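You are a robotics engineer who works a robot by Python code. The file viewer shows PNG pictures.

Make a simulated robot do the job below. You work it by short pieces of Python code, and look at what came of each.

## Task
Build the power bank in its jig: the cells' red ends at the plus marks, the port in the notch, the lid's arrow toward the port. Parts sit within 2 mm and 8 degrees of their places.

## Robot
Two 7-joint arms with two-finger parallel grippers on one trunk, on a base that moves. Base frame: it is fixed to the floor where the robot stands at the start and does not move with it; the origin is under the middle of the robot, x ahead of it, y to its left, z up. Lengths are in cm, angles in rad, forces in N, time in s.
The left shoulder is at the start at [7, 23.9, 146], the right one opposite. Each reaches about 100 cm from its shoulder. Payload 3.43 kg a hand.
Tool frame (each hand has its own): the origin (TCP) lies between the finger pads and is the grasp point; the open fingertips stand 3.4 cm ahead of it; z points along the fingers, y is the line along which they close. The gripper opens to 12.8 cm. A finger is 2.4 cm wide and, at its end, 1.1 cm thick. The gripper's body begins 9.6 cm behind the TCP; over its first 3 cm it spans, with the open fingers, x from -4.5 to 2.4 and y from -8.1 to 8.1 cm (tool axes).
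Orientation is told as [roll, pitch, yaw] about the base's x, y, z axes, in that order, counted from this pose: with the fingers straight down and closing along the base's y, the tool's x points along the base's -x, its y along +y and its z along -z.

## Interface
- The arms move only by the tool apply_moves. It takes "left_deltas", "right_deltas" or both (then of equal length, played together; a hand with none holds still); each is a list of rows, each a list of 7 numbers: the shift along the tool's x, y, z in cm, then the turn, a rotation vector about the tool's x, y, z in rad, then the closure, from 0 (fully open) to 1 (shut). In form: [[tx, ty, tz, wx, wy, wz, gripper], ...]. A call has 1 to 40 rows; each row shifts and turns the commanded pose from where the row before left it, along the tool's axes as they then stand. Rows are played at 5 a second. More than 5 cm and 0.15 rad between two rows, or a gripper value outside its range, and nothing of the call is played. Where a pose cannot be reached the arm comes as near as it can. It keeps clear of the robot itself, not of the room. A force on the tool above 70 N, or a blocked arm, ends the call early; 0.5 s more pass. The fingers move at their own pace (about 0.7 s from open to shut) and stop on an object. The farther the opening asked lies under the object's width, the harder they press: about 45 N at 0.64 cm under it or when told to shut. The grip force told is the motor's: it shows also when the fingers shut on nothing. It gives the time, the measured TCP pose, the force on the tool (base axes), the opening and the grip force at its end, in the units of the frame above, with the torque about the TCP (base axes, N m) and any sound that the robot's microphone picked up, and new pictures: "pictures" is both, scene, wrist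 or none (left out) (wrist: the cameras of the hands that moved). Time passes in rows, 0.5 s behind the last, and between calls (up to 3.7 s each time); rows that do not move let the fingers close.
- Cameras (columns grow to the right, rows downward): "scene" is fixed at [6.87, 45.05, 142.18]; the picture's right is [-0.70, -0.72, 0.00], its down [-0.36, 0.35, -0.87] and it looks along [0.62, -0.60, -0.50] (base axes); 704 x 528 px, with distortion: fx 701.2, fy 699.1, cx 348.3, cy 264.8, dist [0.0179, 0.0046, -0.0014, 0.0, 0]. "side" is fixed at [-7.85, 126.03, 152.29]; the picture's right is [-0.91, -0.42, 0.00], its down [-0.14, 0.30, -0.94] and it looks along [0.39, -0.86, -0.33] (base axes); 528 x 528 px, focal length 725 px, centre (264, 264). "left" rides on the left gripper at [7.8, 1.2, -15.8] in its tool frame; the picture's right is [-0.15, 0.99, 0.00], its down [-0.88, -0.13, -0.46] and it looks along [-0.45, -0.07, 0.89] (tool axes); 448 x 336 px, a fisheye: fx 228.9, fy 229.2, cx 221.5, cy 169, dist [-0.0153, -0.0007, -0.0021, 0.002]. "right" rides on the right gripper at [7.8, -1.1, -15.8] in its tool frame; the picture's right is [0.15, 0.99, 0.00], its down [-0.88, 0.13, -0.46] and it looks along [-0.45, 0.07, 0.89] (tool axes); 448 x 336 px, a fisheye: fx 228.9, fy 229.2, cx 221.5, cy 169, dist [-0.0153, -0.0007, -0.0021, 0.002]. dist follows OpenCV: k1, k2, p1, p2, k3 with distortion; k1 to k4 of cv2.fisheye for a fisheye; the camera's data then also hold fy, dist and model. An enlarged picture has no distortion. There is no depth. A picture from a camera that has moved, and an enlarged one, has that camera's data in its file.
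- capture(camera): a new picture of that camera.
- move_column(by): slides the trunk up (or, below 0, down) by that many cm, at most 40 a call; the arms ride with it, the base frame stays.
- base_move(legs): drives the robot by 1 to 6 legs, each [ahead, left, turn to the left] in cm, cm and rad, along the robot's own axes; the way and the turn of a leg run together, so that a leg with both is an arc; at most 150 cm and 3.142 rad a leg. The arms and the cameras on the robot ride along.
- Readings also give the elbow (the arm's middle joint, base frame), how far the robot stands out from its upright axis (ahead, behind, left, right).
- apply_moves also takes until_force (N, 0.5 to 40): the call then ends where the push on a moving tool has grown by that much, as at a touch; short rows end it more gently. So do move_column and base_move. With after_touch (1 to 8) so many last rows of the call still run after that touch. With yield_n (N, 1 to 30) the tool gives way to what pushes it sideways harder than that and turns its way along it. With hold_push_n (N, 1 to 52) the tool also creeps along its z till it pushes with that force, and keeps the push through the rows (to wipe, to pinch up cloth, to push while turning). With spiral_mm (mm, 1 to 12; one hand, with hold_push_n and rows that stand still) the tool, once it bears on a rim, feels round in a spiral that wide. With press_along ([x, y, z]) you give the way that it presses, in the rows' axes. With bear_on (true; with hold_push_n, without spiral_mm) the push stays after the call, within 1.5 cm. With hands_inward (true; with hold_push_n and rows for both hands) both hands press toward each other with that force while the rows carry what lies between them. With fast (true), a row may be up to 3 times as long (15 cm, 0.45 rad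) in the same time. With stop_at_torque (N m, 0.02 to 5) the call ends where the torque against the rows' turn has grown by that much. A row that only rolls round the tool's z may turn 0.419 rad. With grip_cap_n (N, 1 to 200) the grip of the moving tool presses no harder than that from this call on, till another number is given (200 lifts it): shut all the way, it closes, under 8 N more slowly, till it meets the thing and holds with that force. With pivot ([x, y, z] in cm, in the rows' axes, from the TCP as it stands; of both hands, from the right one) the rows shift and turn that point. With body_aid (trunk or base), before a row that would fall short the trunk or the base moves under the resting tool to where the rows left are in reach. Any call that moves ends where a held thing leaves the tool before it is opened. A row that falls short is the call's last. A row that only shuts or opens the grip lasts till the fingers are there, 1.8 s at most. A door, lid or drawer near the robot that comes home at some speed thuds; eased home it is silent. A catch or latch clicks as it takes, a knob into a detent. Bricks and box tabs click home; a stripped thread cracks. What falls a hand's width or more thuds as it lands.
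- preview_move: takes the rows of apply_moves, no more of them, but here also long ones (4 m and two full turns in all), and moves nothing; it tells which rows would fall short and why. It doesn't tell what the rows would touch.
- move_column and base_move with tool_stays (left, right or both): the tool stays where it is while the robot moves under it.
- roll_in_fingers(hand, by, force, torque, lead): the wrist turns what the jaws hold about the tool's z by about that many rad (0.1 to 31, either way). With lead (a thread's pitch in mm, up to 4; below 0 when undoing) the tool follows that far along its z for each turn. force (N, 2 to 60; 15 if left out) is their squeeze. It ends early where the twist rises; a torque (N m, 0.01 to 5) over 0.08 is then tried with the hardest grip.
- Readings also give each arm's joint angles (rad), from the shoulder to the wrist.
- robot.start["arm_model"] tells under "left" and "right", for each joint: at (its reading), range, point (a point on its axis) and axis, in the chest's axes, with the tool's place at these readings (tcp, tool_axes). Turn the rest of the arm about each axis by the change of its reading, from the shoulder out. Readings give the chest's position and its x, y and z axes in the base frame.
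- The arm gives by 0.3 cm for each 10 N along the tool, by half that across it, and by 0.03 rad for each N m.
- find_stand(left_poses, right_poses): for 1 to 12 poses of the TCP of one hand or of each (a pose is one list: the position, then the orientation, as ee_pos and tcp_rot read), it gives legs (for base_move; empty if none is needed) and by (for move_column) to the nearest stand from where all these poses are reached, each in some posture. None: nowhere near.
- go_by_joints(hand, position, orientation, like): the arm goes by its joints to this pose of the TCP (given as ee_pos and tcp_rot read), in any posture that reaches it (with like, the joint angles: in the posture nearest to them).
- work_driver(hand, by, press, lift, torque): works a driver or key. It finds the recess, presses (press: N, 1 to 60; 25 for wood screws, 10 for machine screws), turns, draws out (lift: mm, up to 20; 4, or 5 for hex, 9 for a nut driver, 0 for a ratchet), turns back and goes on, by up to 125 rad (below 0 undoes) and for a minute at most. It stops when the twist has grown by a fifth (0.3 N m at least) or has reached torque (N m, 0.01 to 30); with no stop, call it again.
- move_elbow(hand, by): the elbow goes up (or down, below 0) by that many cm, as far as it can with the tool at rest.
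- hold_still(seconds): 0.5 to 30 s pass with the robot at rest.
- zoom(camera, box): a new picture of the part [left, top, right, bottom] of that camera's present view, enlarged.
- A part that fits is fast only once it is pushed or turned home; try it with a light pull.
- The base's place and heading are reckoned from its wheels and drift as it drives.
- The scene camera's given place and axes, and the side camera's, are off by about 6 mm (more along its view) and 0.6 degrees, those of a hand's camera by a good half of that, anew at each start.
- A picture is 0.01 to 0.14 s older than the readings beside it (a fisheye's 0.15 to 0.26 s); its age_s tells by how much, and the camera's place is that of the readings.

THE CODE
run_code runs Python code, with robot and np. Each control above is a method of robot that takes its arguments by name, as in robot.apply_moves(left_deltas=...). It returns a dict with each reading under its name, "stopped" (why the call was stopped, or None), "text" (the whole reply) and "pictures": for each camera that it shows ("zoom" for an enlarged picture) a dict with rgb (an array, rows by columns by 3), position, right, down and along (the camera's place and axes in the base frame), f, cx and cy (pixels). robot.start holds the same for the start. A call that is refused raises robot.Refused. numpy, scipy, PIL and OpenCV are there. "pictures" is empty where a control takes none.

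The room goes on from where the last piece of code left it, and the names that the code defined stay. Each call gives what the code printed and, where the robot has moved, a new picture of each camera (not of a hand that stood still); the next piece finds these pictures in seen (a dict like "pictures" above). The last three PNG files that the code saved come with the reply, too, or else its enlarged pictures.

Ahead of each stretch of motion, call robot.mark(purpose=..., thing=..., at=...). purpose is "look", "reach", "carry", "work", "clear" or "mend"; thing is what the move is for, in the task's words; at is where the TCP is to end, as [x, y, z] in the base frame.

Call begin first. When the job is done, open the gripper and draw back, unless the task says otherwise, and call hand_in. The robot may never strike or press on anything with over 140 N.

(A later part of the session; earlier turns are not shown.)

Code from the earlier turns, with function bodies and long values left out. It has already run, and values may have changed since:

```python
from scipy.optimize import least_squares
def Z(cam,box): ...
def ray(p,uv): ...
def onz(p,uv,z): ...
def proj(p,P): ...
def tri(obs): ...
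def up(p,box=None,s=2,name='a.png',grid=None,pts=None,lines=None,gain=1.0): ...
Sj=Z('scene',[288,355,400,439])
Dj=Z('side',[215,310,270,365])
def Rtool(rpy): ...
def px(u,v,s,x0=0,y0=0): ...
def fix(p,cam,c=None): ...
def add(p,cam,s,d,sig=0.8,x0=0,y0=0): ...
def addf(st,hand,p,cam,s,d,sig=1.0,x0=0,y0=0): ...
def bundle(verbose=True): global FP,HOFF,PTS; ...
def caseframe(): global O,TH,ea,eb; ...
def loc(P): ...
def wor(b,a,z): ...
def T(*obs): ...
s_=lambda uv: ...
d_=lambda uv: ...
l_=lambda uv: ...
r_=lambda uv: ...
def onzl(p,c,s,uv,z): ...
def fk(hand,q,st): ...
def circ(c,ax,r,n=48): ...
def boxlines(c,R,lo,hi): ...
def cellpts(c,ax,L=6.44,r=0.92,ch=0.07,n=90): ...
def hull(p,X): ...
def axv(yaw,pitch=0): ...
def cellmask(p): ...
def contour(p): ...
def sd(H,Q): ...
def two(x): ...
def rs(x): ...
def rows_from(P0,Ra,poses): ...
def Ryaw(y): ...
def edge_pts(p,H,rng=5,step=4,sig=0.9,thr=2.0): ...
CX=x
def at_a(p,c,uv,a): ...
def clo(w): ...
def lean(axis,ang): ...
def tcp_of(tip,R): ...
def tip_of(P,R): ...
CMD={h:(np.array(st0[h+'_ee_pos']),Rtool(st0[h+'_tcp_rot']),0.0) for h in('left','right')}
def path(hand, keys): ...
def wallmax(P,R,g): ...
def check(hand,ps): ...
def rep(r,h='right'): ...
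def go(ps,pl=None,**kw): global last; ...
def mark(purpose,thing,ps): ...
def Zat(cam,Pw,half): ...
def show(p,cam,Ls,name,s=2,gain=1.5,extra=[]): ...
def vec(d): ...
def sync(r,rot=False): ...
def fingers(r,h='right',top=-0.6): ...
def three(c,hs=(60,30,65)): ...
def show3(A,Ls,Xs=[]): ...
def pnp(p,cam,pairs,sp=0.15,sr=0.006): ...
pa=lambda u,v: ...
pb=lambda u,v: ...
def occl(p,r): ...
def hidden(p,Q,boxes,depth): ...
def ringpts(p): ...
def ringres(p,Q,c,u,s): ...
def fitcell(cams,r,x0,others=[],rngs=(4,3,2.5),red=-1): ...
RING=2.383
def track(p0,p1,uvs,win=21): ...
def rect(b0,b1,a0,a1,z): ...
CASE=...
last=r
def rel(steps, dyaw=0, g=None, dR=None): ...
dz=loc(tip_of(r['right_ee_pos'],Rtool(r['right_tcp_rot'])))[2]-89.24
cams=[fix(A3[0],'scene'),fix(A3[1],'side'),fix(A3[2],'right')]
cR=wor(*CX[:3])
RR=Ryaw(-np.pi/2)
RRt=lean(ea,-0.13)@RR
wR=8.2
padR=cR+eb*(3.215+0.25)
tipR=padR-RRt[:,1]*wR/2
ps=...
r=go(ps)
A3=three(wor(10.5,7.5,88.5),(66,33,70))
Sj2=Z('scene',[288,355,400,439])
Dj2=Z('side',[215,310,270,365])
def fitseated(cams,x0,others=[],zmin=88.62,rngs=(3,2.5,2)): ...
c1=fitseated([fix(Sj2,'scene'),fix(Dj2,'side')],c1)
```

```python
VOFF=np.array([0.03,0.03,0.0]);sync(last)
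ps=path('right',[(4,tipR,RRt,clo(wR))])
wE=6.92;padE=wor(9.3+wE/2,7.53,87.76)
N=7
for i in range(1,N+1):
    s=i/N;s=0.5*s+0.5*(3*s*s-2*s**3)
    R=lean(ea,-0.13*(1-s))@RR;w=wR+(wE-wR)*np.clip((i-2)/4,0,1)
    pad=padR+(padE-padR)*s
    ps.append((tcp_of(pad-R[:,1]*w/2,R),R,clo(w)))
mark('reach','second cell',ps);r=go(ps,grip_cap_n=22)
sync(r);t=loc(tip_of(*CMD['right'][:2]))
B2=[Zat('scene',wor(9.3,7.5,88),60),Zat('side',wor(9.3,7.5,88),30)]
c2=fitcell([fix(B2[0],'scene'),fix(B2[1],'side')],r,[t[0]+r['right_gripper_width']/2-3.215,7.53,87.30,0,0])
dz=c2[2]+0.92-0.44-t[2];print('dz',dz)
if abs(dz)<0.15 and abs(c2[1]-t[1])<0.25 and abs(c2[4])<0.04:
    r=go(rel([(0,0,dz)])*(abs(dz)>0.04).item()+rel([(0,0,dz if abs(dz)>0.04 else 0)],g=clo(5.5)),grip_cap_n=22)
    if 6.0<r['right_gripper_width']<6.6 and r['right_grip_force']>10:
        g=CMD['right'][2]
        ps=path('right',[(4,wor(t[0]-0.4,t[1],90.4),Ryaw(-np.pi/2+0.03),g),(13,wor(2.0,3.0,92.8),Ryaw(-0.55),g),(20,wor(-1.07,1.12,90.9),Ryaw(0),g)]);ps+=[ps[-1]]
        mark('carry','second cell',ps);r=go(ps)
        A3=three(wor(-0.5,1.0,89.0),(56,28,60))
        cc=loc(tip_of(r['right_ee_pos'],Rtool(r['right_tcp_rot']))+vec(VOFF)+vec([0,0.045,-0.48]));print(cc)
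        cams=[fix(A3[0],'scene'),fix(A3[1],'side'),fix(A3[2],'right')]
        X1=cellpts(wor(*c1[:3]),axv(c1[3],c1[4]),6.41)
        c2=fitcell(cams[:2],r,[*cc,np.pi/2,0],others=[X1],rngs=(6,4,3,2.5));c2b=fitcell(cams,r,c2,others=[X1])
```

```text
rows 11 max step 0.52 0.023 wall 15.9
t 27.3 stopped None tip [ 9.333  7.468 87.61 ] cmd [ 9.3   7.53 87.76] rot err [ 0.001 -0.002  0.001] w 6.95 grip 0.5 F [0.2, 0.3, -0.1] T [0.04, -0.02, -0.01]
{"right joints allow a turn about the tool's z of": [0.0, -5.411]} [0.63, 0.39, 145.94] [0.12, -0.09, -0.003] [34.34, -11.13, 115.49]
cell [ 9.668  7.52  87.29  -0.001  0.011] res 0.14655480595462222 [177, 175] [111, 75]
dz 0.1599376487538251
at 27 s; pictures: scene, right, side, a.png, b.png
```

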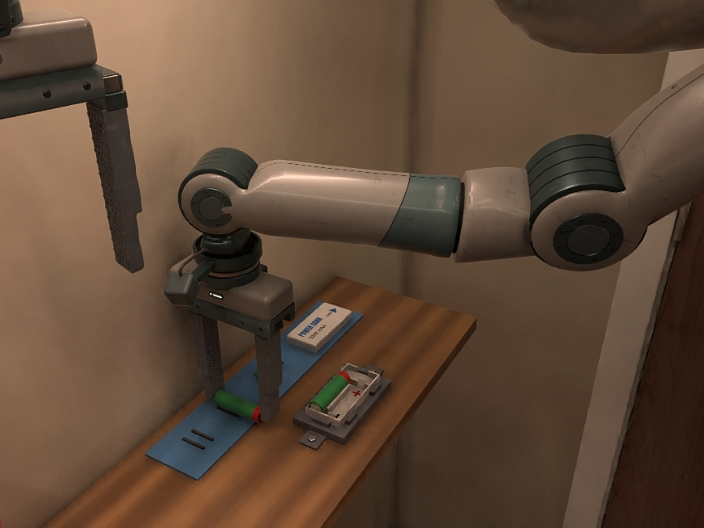

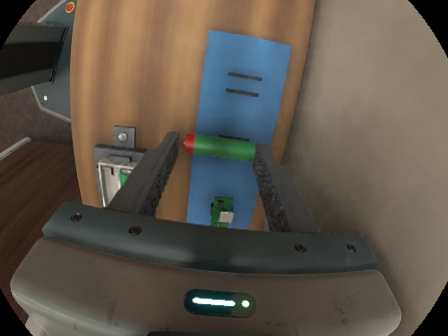

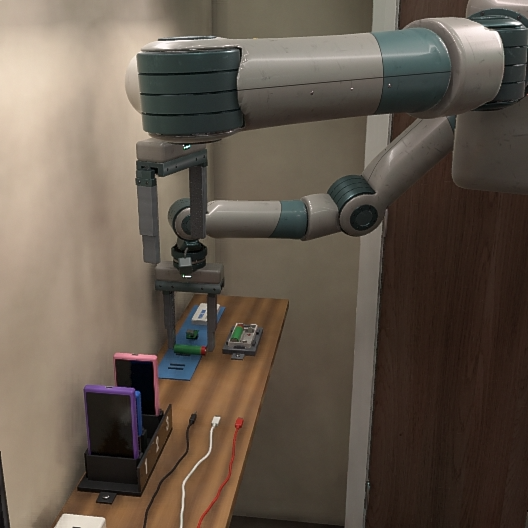

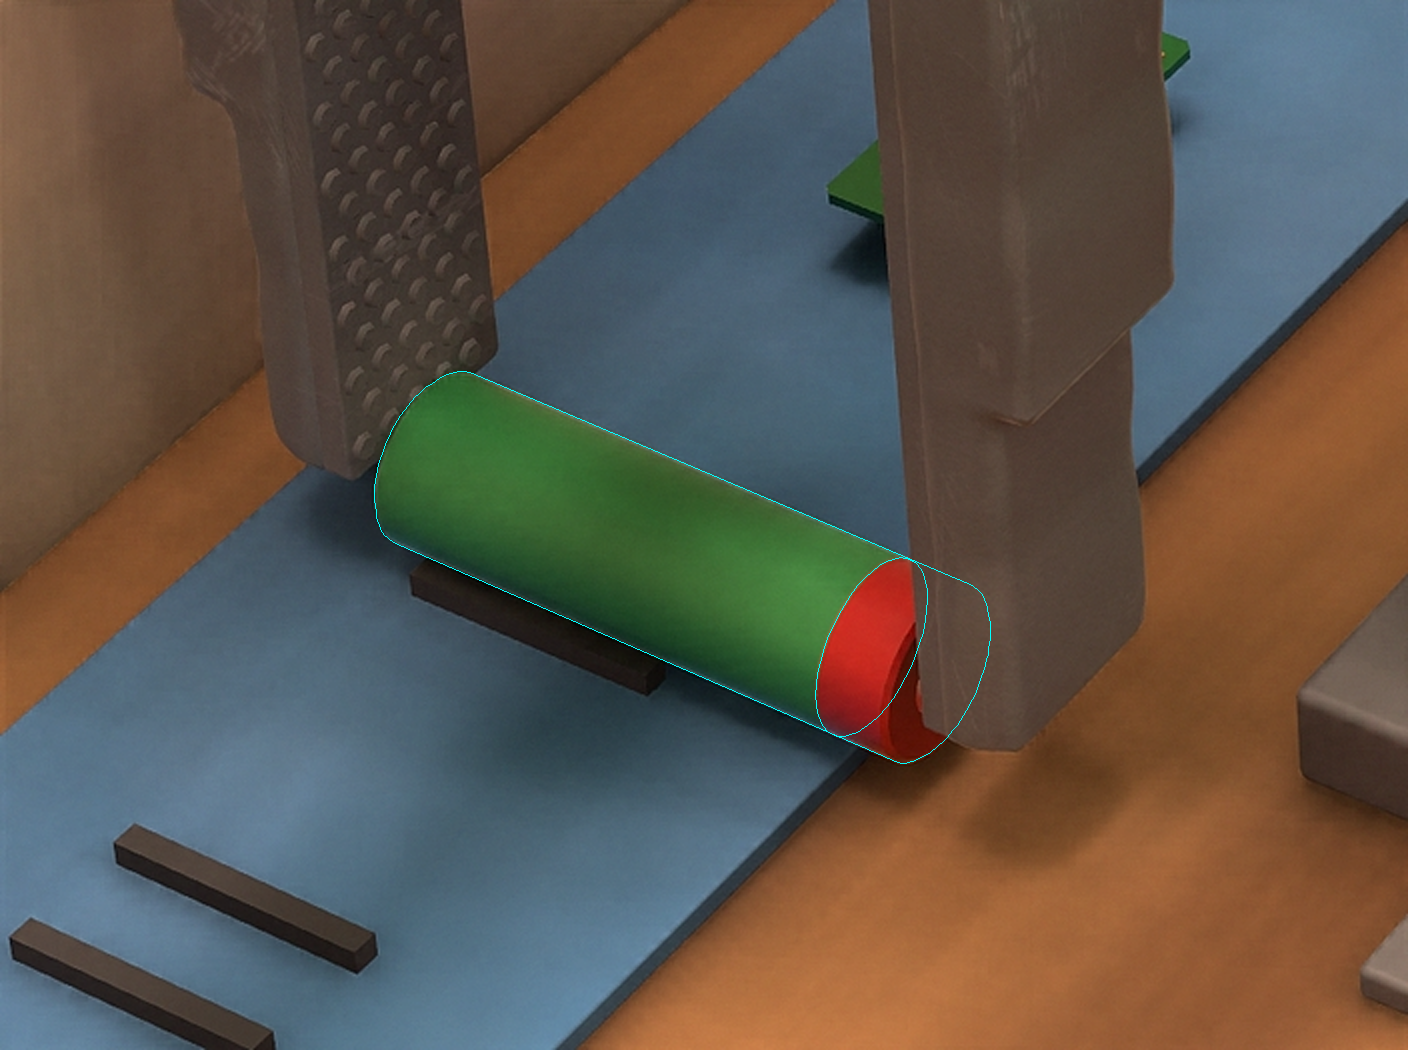

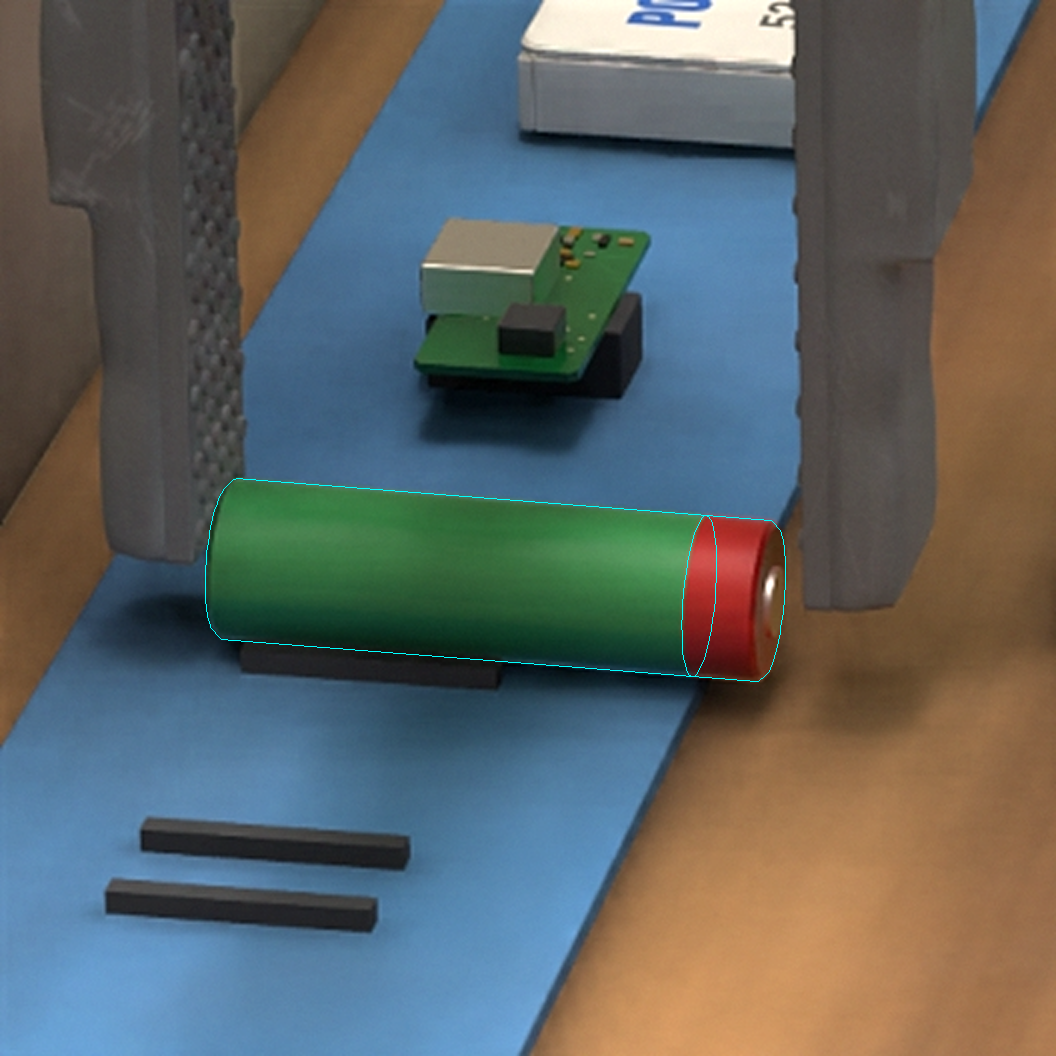

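```python
k1=T((B2[0],'scene',2,(353,481)),(B2[1],'side',2,(194,564)));k2=T((B2[0],'scene',2,(921,726)),(B2[1],'side',2,(804,609)));print(k1,k2)
zt=(k1[0][2]+k2[0][2])/4+87.61/2;dz=c2[2]+0.92-0.44-zt;print(dz)
r=go(rel([(0.04,0,dz)])+rel([(0.04,0,dz)],g=clo(5.5)),grip_cap_n=22)
if 6.0<r['right_gripper_width']<6.6 and r['right_grip_force']>10:
    g=CMD['right'][2]
    ps=path('right',[(4,wor(t[0]-0.3,t[1],90.4),Ryaw(-np.pi/2+0.03),g),(13,wor(2.0,3.0,92.8),Ryaw(-0.55),g),(20,wor(-1.07,1.12,90.9),Ryaw(0),g)]);ps+=[ps[-1]]
    mark('carry','second cell',ps);r=go(ps)
    A3=three(wor(-0.5,1.0,89.0),(56,28,60))
    cc=loc(tip_of(r['right_ee_pos'],Rtool(r['right_tcp_rot']))+vec(VOFF)+vec([0,0.045,-0.48]));print(cc)
    cams=[fix(A3[0],'scene'),fix(A3[1],'side'),fix(A3[2],'right')]
    X1=cellpts(wor(*c1[:3]),axv(c1[3],c1[4]),6.41)
    c2=fitcell(cams[:2],r,[*cc,np.pi/2,0],others=[X1],rngs=(6,4,3,2.5));c2b=fitcell(cams,r,c2,others=[X1])
```

```text
(array([12.933,  8.578, 87.758]), [0.0, 0.0]) (array([ 5.824,  8.647, 87.765]), [0.01, 0.01])
0.08419322972572729
rows 2 max step 0.09 0.0 wall 16.0
t 27.9 stopped None tip [ 9.342  7.581 87.9  ] cmd [ 9.403  7.498 87.694] rot err [-0.002 -0.001  0.001] w 6.41 grip 19.3 F [0.3, 0.5, -0.1] T [-0.01, -0.02, 0.0]
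{"right joints allow a turn about the tool's z of": [0.0, -5.411]} [0.63, 0.38, 145.94] [0.12, -0.09, -0.003] [34.65, -10.89, 115.45]
rows 21 max step 1.24 0.143 wall 15.98
t 32.4 stopped None tip [-1.088  1.173 91.01 ] cmd [-1.07  1.12 90.9 ] rot err [-0.     0.007 -0.005] w 6.41 grip 19.1 F [0.4, 0.8, 0.3] T [0.0, 0.0, 0.0]
{"right joints allow a turn about the tool's z of": [2.094, -4.189]} [0.5, 0.2, 146.0] [0.12, -0.09, -0.003] [34.46, -26.71, 113.15]
[-1.058  1.248 90.53 ]
cell [-1.131  1.17  90.598  1.563  0.018] res 0.17288890139570867 [103, 63] [114, 45]
cell [-1.092  1.075 90.533  1.569  0.025] res 0.527745871504294 [100, 50, 124] [114, 45, 80]
at 32 s; pictures: scene, right, side, a.png, b.png, c.png
```

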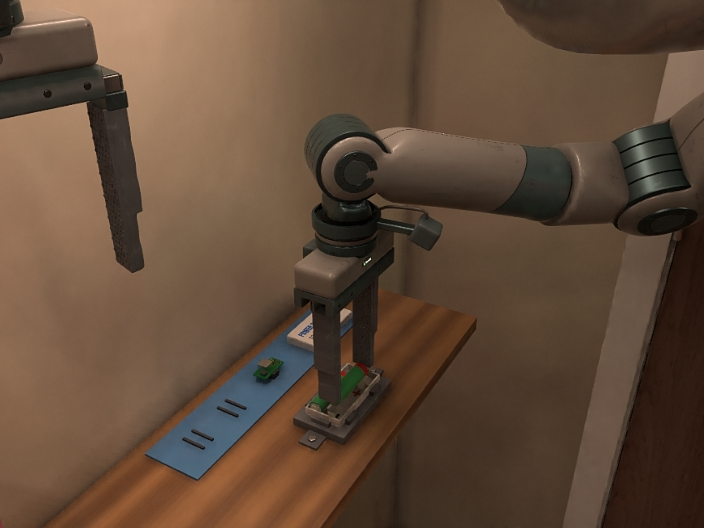

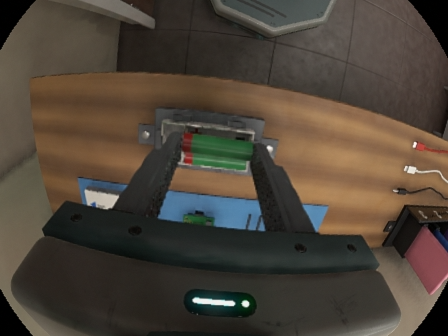

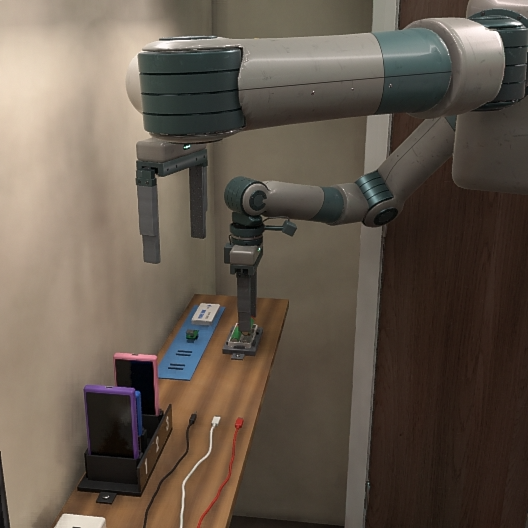

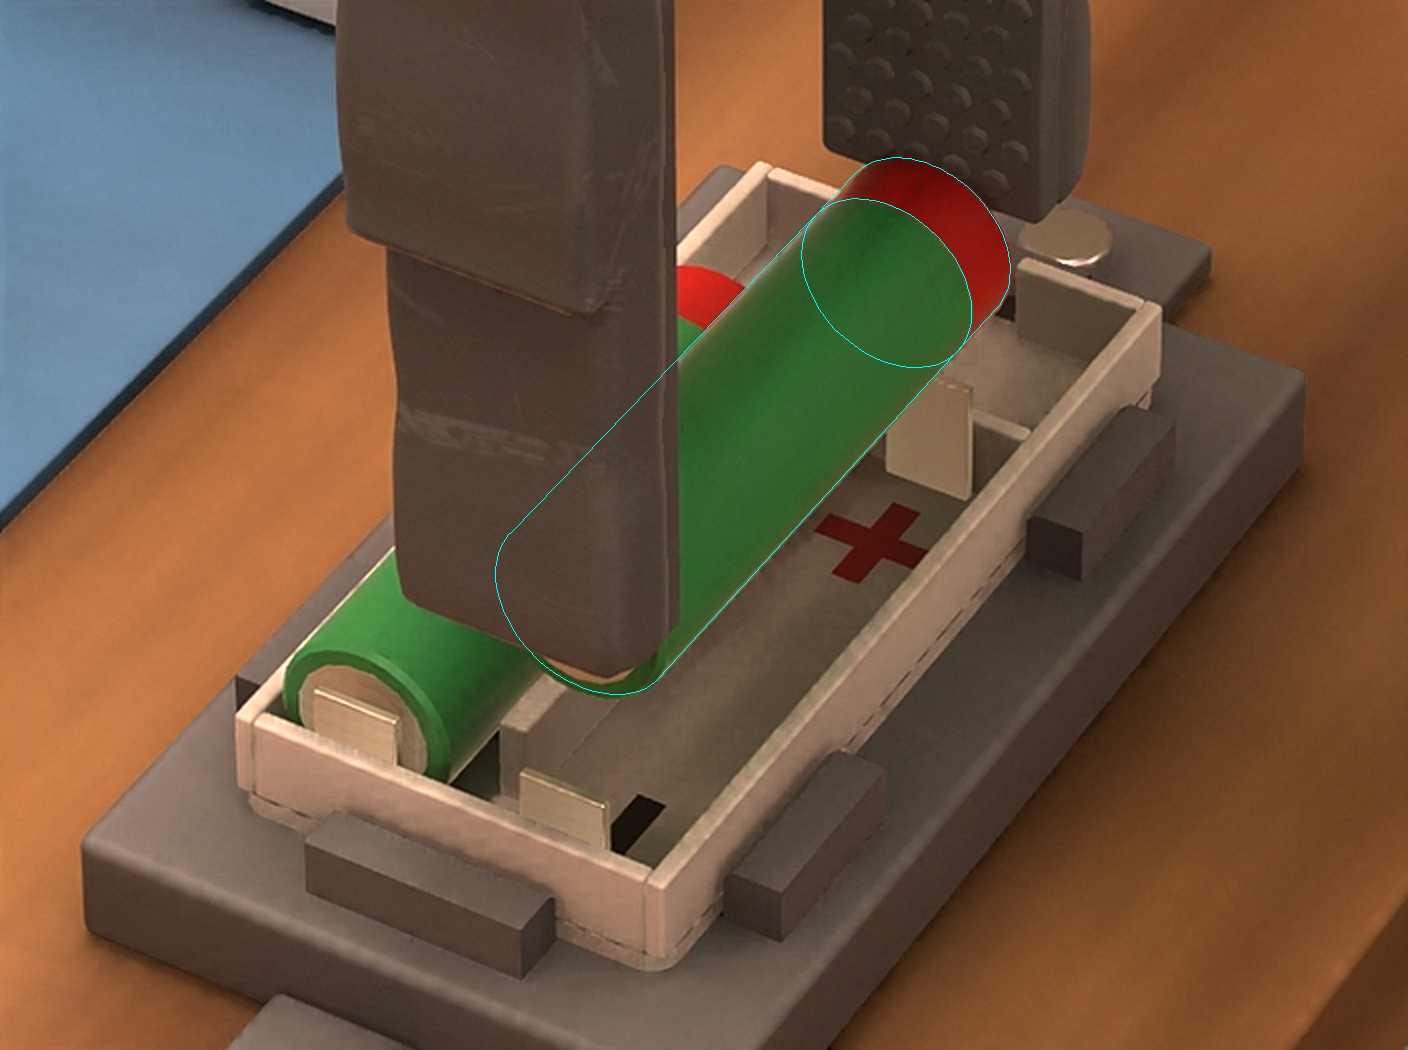

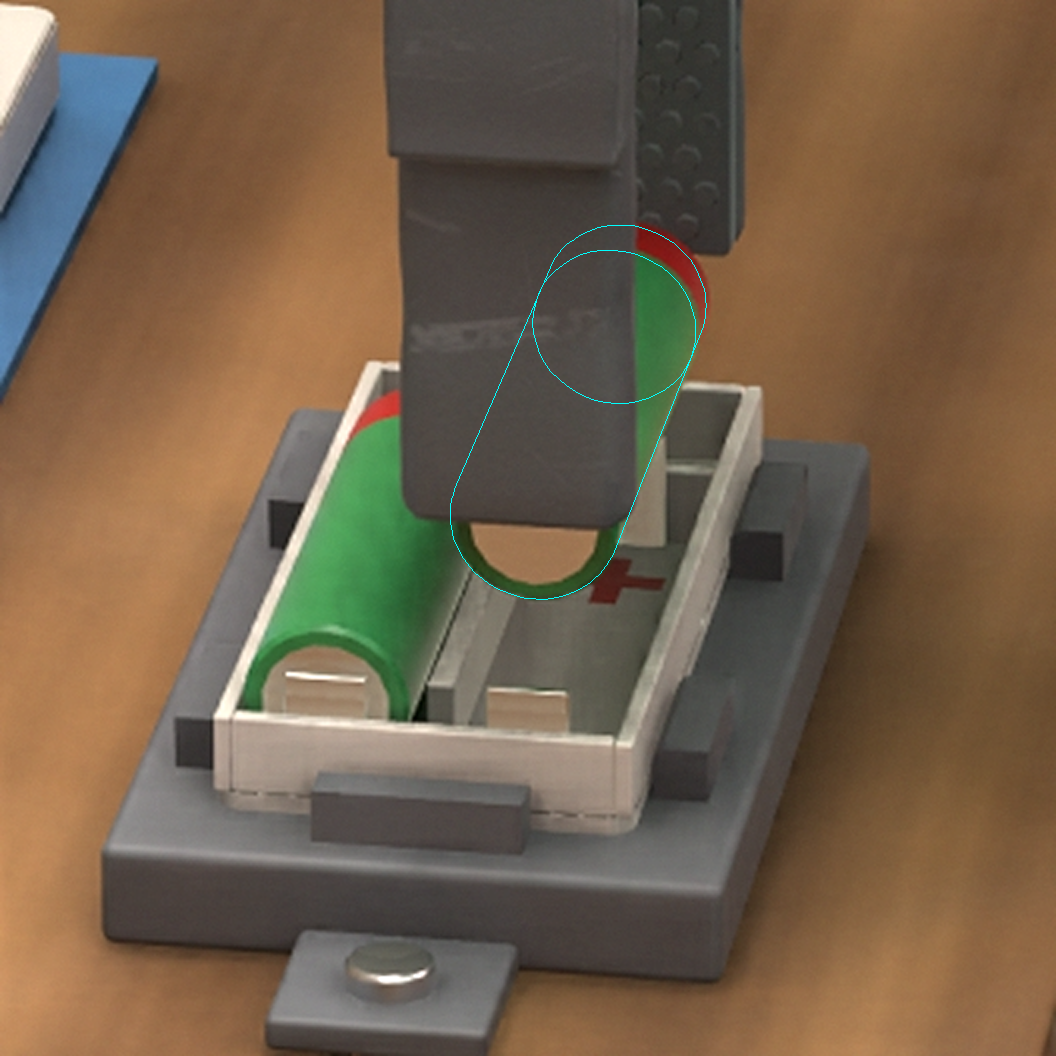

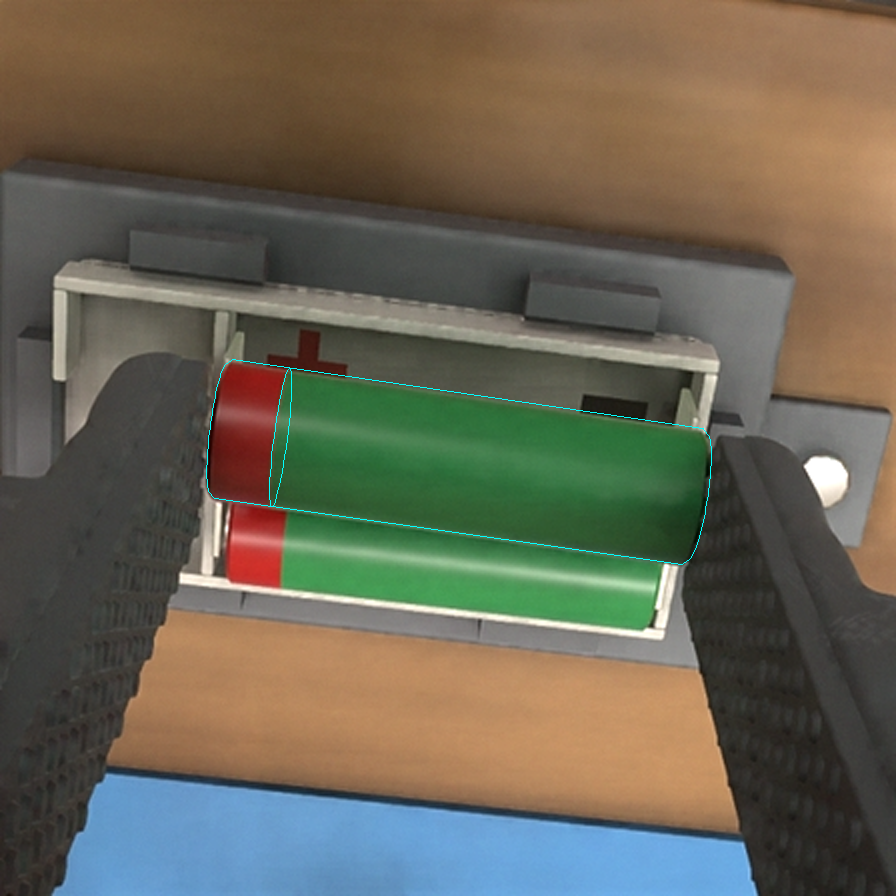

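```python
sh=vec([0.04,-0.027,0])
Hf=pnp(A3[2],'right',[(PTS['B']+sh,px(54,276,2)),(PTS['C']+sh,px(720,367,2)),(PTS['D']+sh,px(664,639,2)),(PTS['m2b']+sh,px(584,395,2)),(wor(-1.71,-1.315,87.42)+sh,px(301,329,2))],sp=0.08,sr=0.004)
c2b=fitcell(cams[:2]+[Hf],last,c2,others=[X1])
if abs(c2b[1]-c2[1])<0.06:
    cm=(c2+c2b)/2;db=-1.07-cm[0];da=1.168-cm[1];D=cm[2]-88.36
    zs=[0.2,0.5,0.85,1.2,1.5,1.72]+list(np.linspace(1.9,D+0.65,7))
    ps=rel([(db,da,-z) for z in zs],1.569-cm[3],dR=lean(eb,-cm[4]))
    mark('work','second cell',rel([(db,da,-D)]));r=go(ps,until_force=20,grip_cap_n=35)
    A3=three(wor(-0.5,1.0,88.5),(56,28,60));cams=[fix(A3[0],'scene'),fix(A3[1],'side'),fix(A3[2],'right')]
    for p,n in zip(cams,'abc'): up(p,s=2,name=n+'.png',gain=1.6,lines=[hull(p,cellpts(wor(-1.07,1.168,88.37),ea,6.41))] if n!='c' else None)
```

```text
pnp shift [-0.102  0.013  0.147] [-0.003 -0.     0.005] res [-0.4 -0.3  0.6 -1.5 -0.7  1.1 -0.4  0.5  0.8  0.3]
cell [-1.092  1.09  90.544  1.564  0.023] res 0.5591626934969725 [100, 53, 121] [114, 45, 79]
at 32 s; pictures: a.png, b.png, c.png
```

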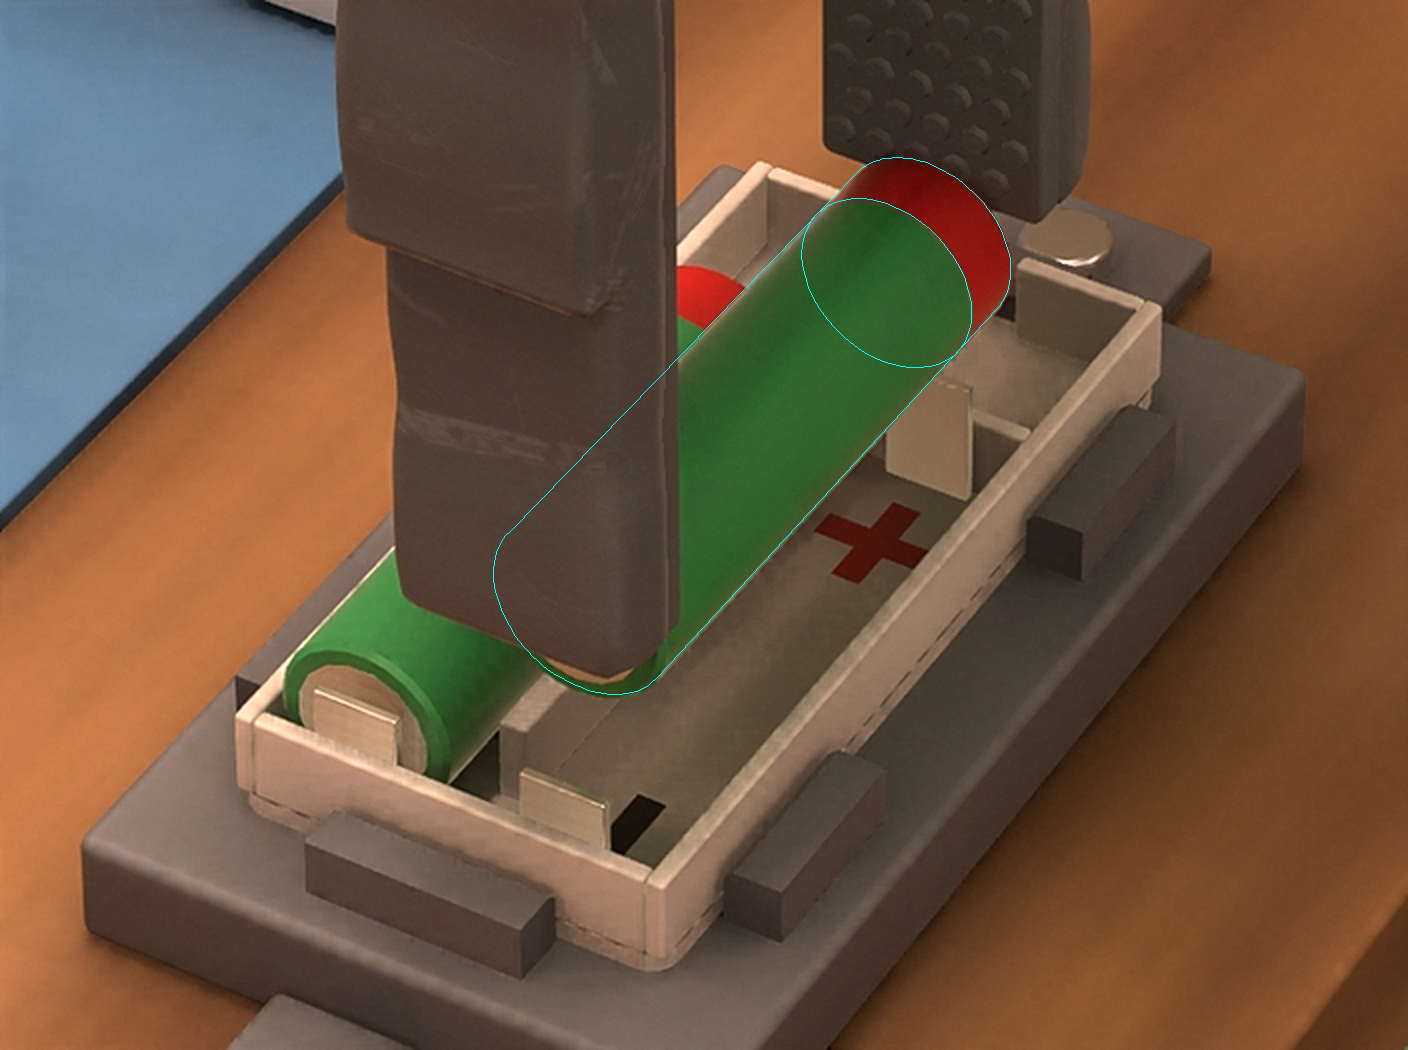

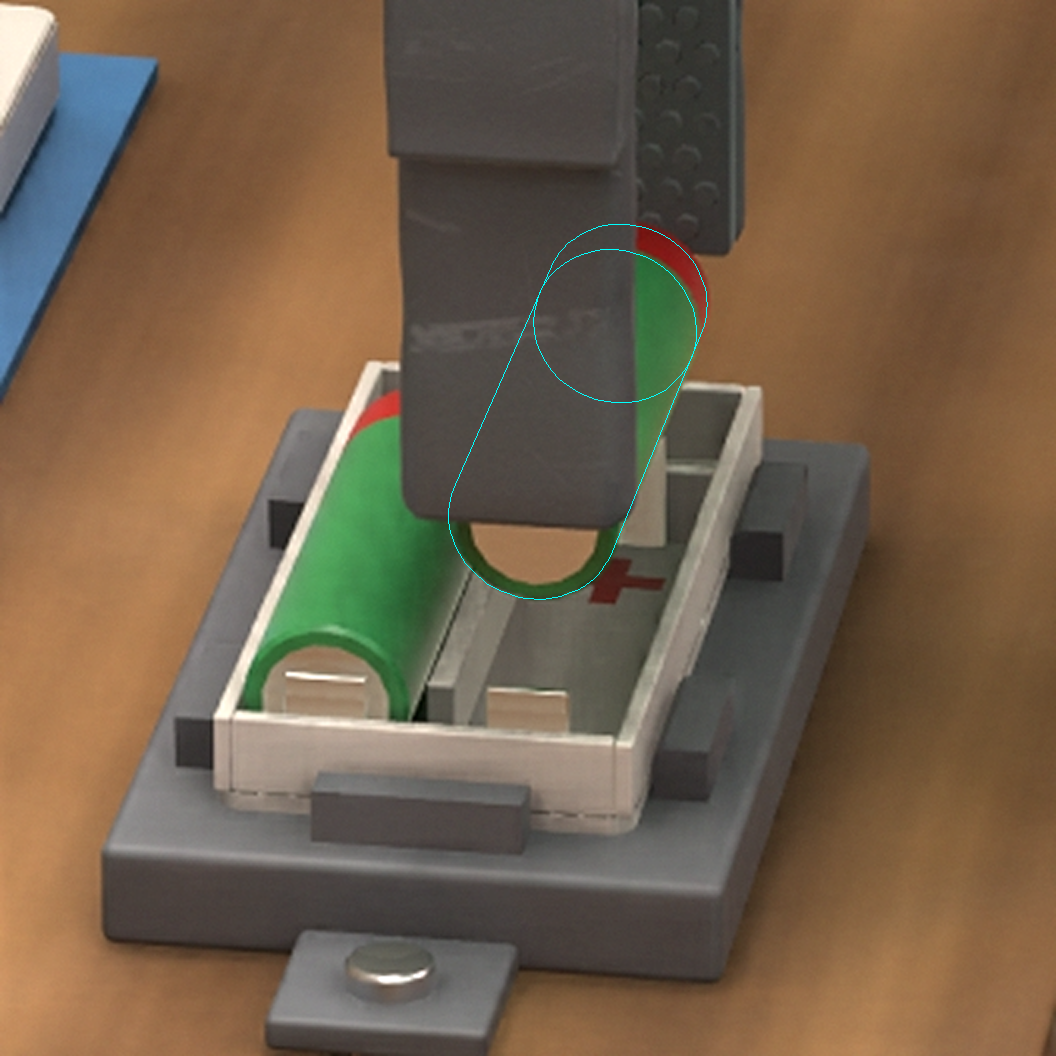

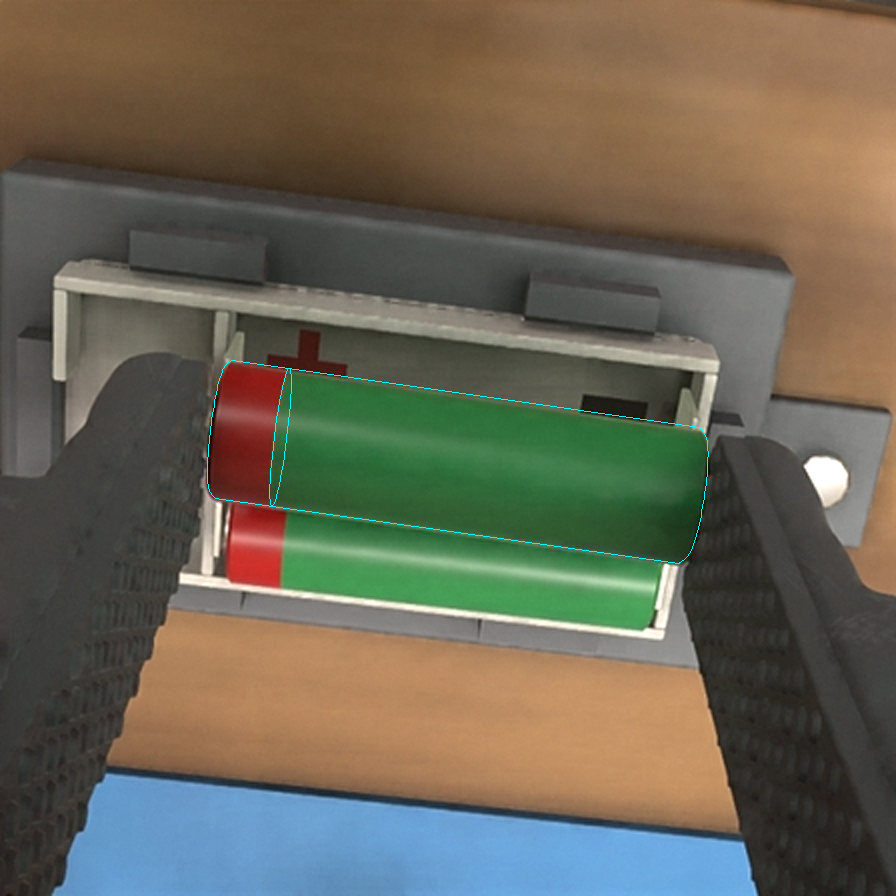

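```python
cm=0.3*c2+0.7*c2b;db=-1.07-cm[0];da=1.168-cm[1];D=cm[2]-88.36;print(db,da,D)
zs=[0.2,0.5,0.85,1.2,1.5,1.72]+list(np.linspace(1.9,D+0.68,7))
ps=rel([(db,da,-z) for z in zs],1.569-cm[3],dR=lean(eb,-0.019))
mark('work','second cell',rel([(db,da,-D)]));r=go(ps,until_force=20,grip_cap_n=35)
A3=three(wor(-0.5,1.0,88.5),(56,28,60));cams=[fix(A3[0],'scene'),fix(A3[1],'side'),fix(A3[2],'right')]
for p,n in zip(cams,'abc'): up(p,s=2,name=n+'.png',gain=1.6,lines=[hull(p,cellpts(wor(-1.07,1.168,88.37),ea,6.41))] if n!='c' else None)
```

```text
0.03378081229770147 0.05421167601843324 2.200481588671039
rows 13 max step 0.35 0.02 wall 3.66
t 35.2 stopped None tip [-0.899  1.202 88.74 ] cmd [-1.036  1.174 88.02 ] rot err [0.004 0.    0.003] w 6.39 grip 35.0 F [-1.0, -2.0, 11.8] T [0.14, 0.09, -0.01]
{"right joints allow a turn about the tool's z of": [2.094, -4.189], 'heard': 'snap'} [0.5, 0.11, 145.92] [0.12, -0.09, -0.003] [34.23, -26.5, 113.14]
at 35 s; pictures: scene, right, side, a.png, b.png, c.png
```

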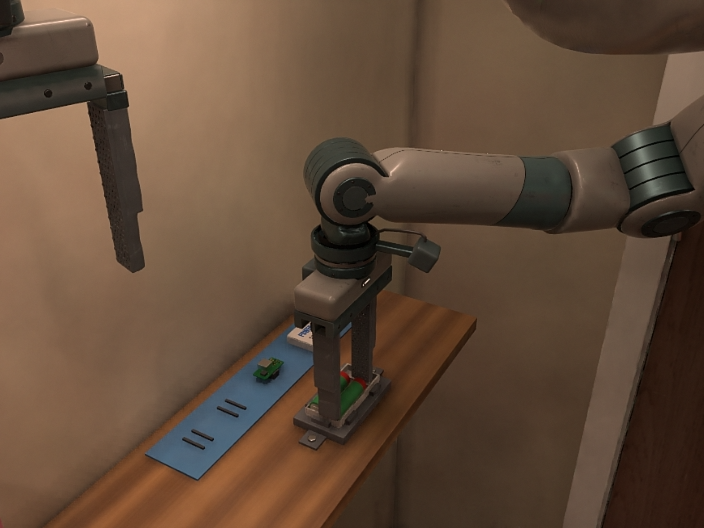

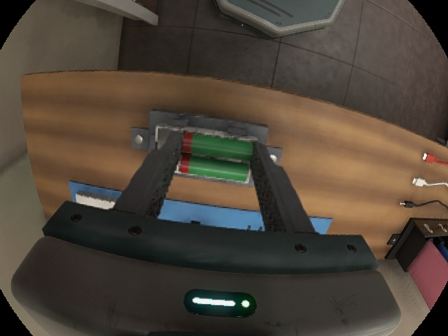

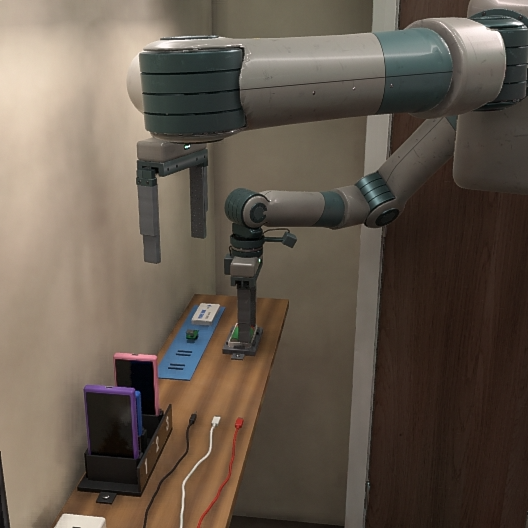

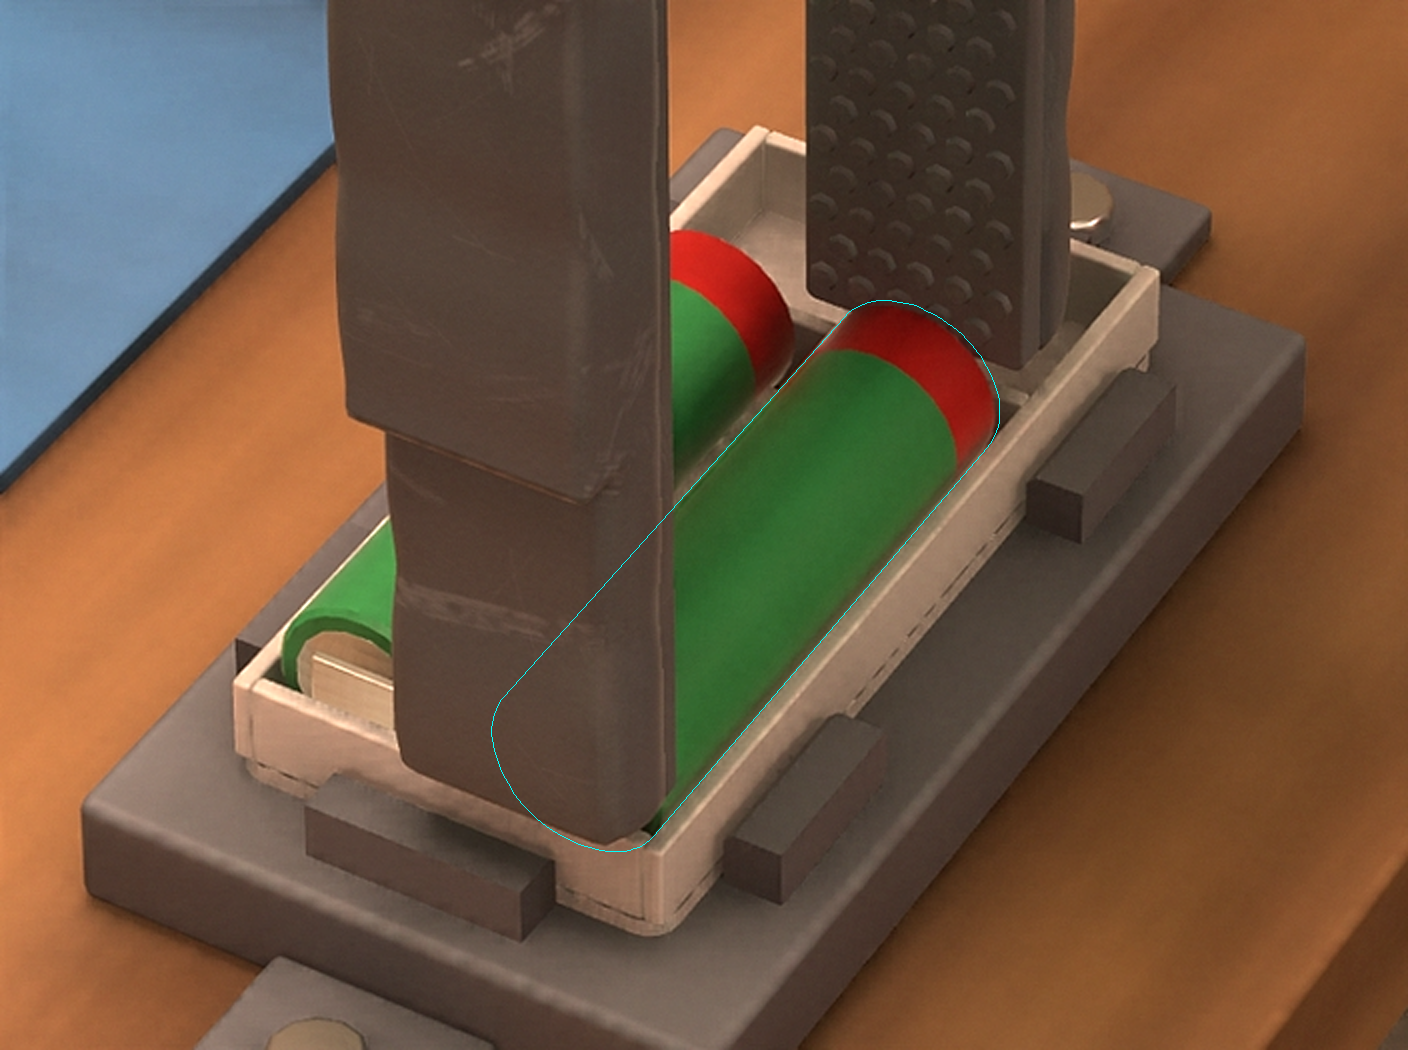

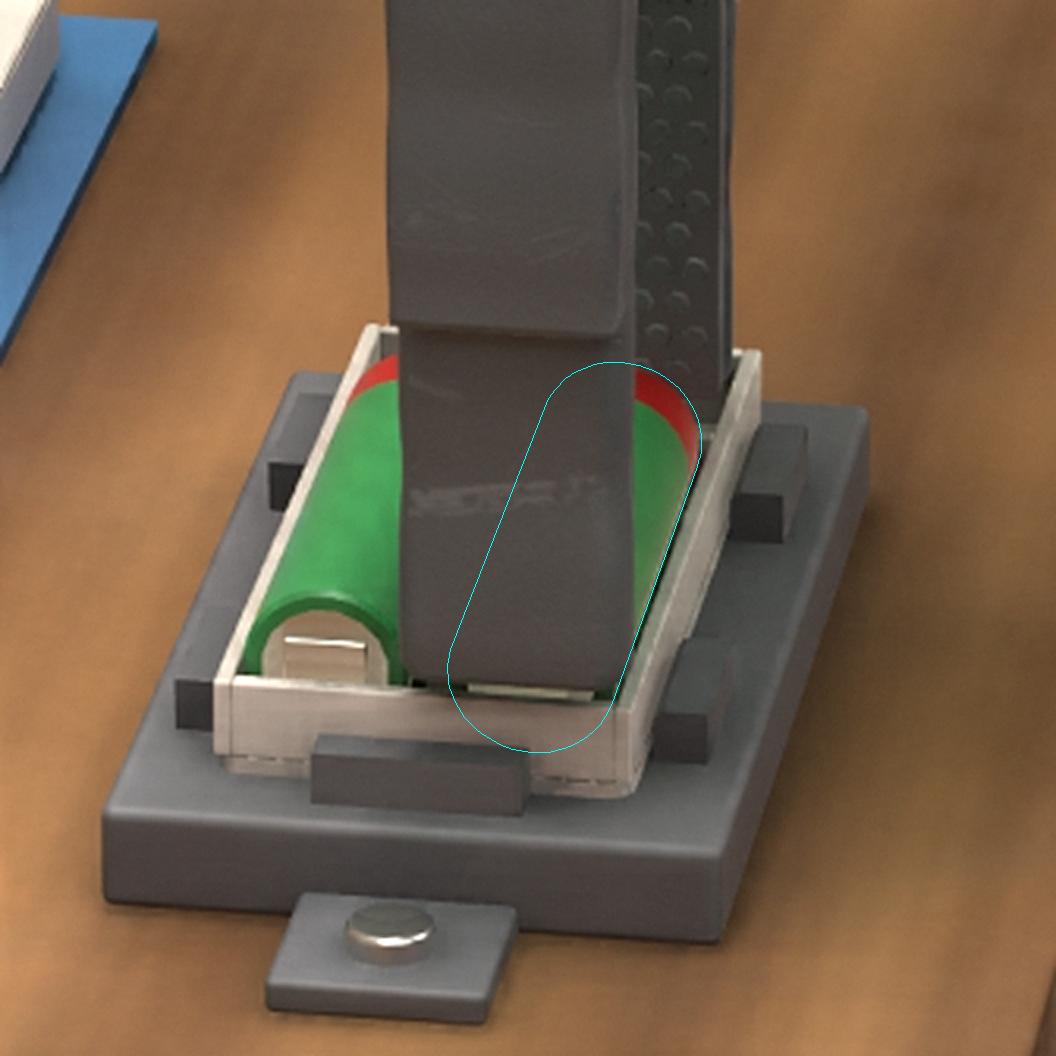

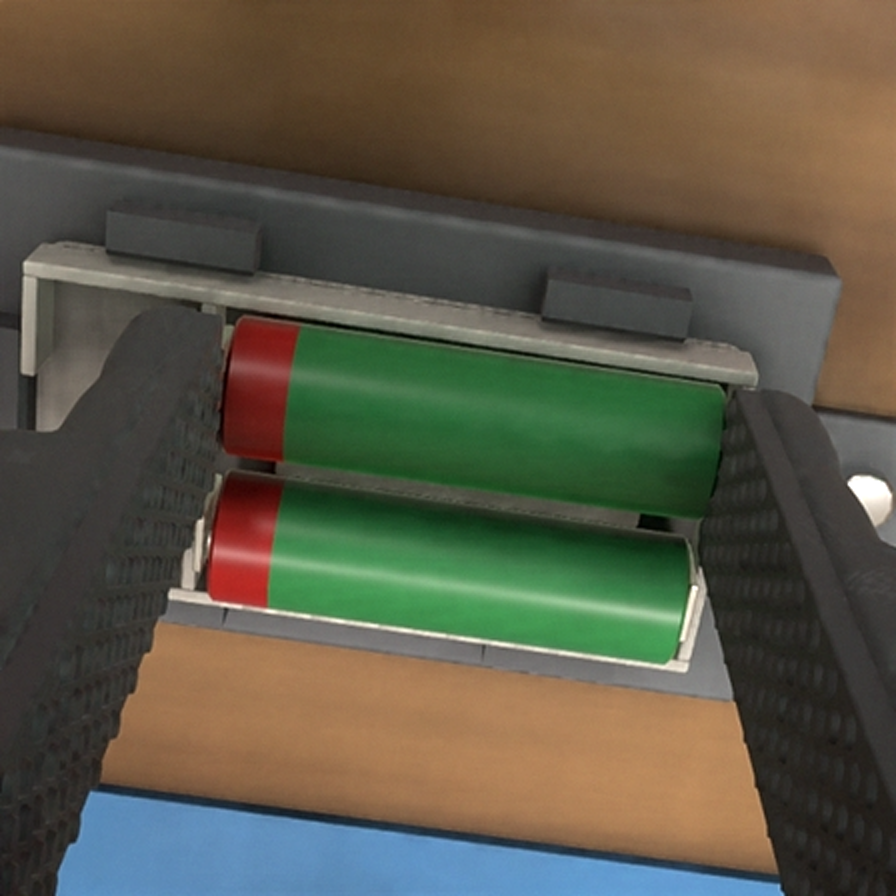

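```python
TB=np.radians(35)
RB=lean([0,0,1],0.004)@lean(ea,-TB)@Ryaw(0)
tipB=wor(11.24,0.012,87.565)-1.2*RB[:,0]
RB2=lean([0,0,1],-np.pi/2)@lean(ea,-TB)@Ryaw(0)
tipB2=wor(0.04,-4.54+0.72,87.57+0.22)-1.2*RB2[:,0]
print(loc(tipB),loc(tipB2))
save=CMD['right']
p0=rel([(0,0.02,0.35),(0.03,0.03,0.62)])+rel([(0.03,0.03,0.68),(0.03,0.03,0.74)],g=clo(7.3))+rel([(0.03,0.03,1.25),(0.15,0.03,2.3)],g=clo(7.3));CMD['right']=p0[-1]
p1=path('right',[(6,wor(5.5,0.5,91.8),lean(ea,-TB*0.6)@Ryaw(0),clo(4)),(12,tipB-1.5*RB[:,2],RB,clo(2.4))]);CMD['right']=p1[-1]
p2=path('right',[(3,tipB,RB,clo(2.4))]);CMD['right']=p2[-1]
p3=path('right',[(3,tipB+vec([-0.3,0,2.2]),RB,1),(11,wor(3.5,-3.8,92.5),lean([0,0,1],-1.05)@RB,1),(17,tipB2+[0,0,2],RB2,1),(19,tipB2,RB2,1)])
CMD['right']=save
print(robot.preview_move(right_deltas=check('right',p0+p1+p2+p3))['text'])
```

```text
[12.223  0.016 88.253] [ 0.04  -4.803 88.478]
rows 40 max step 1.29 0.175 wall 13.22
every row is in reach
at 35 s; pictures: scene, side
```

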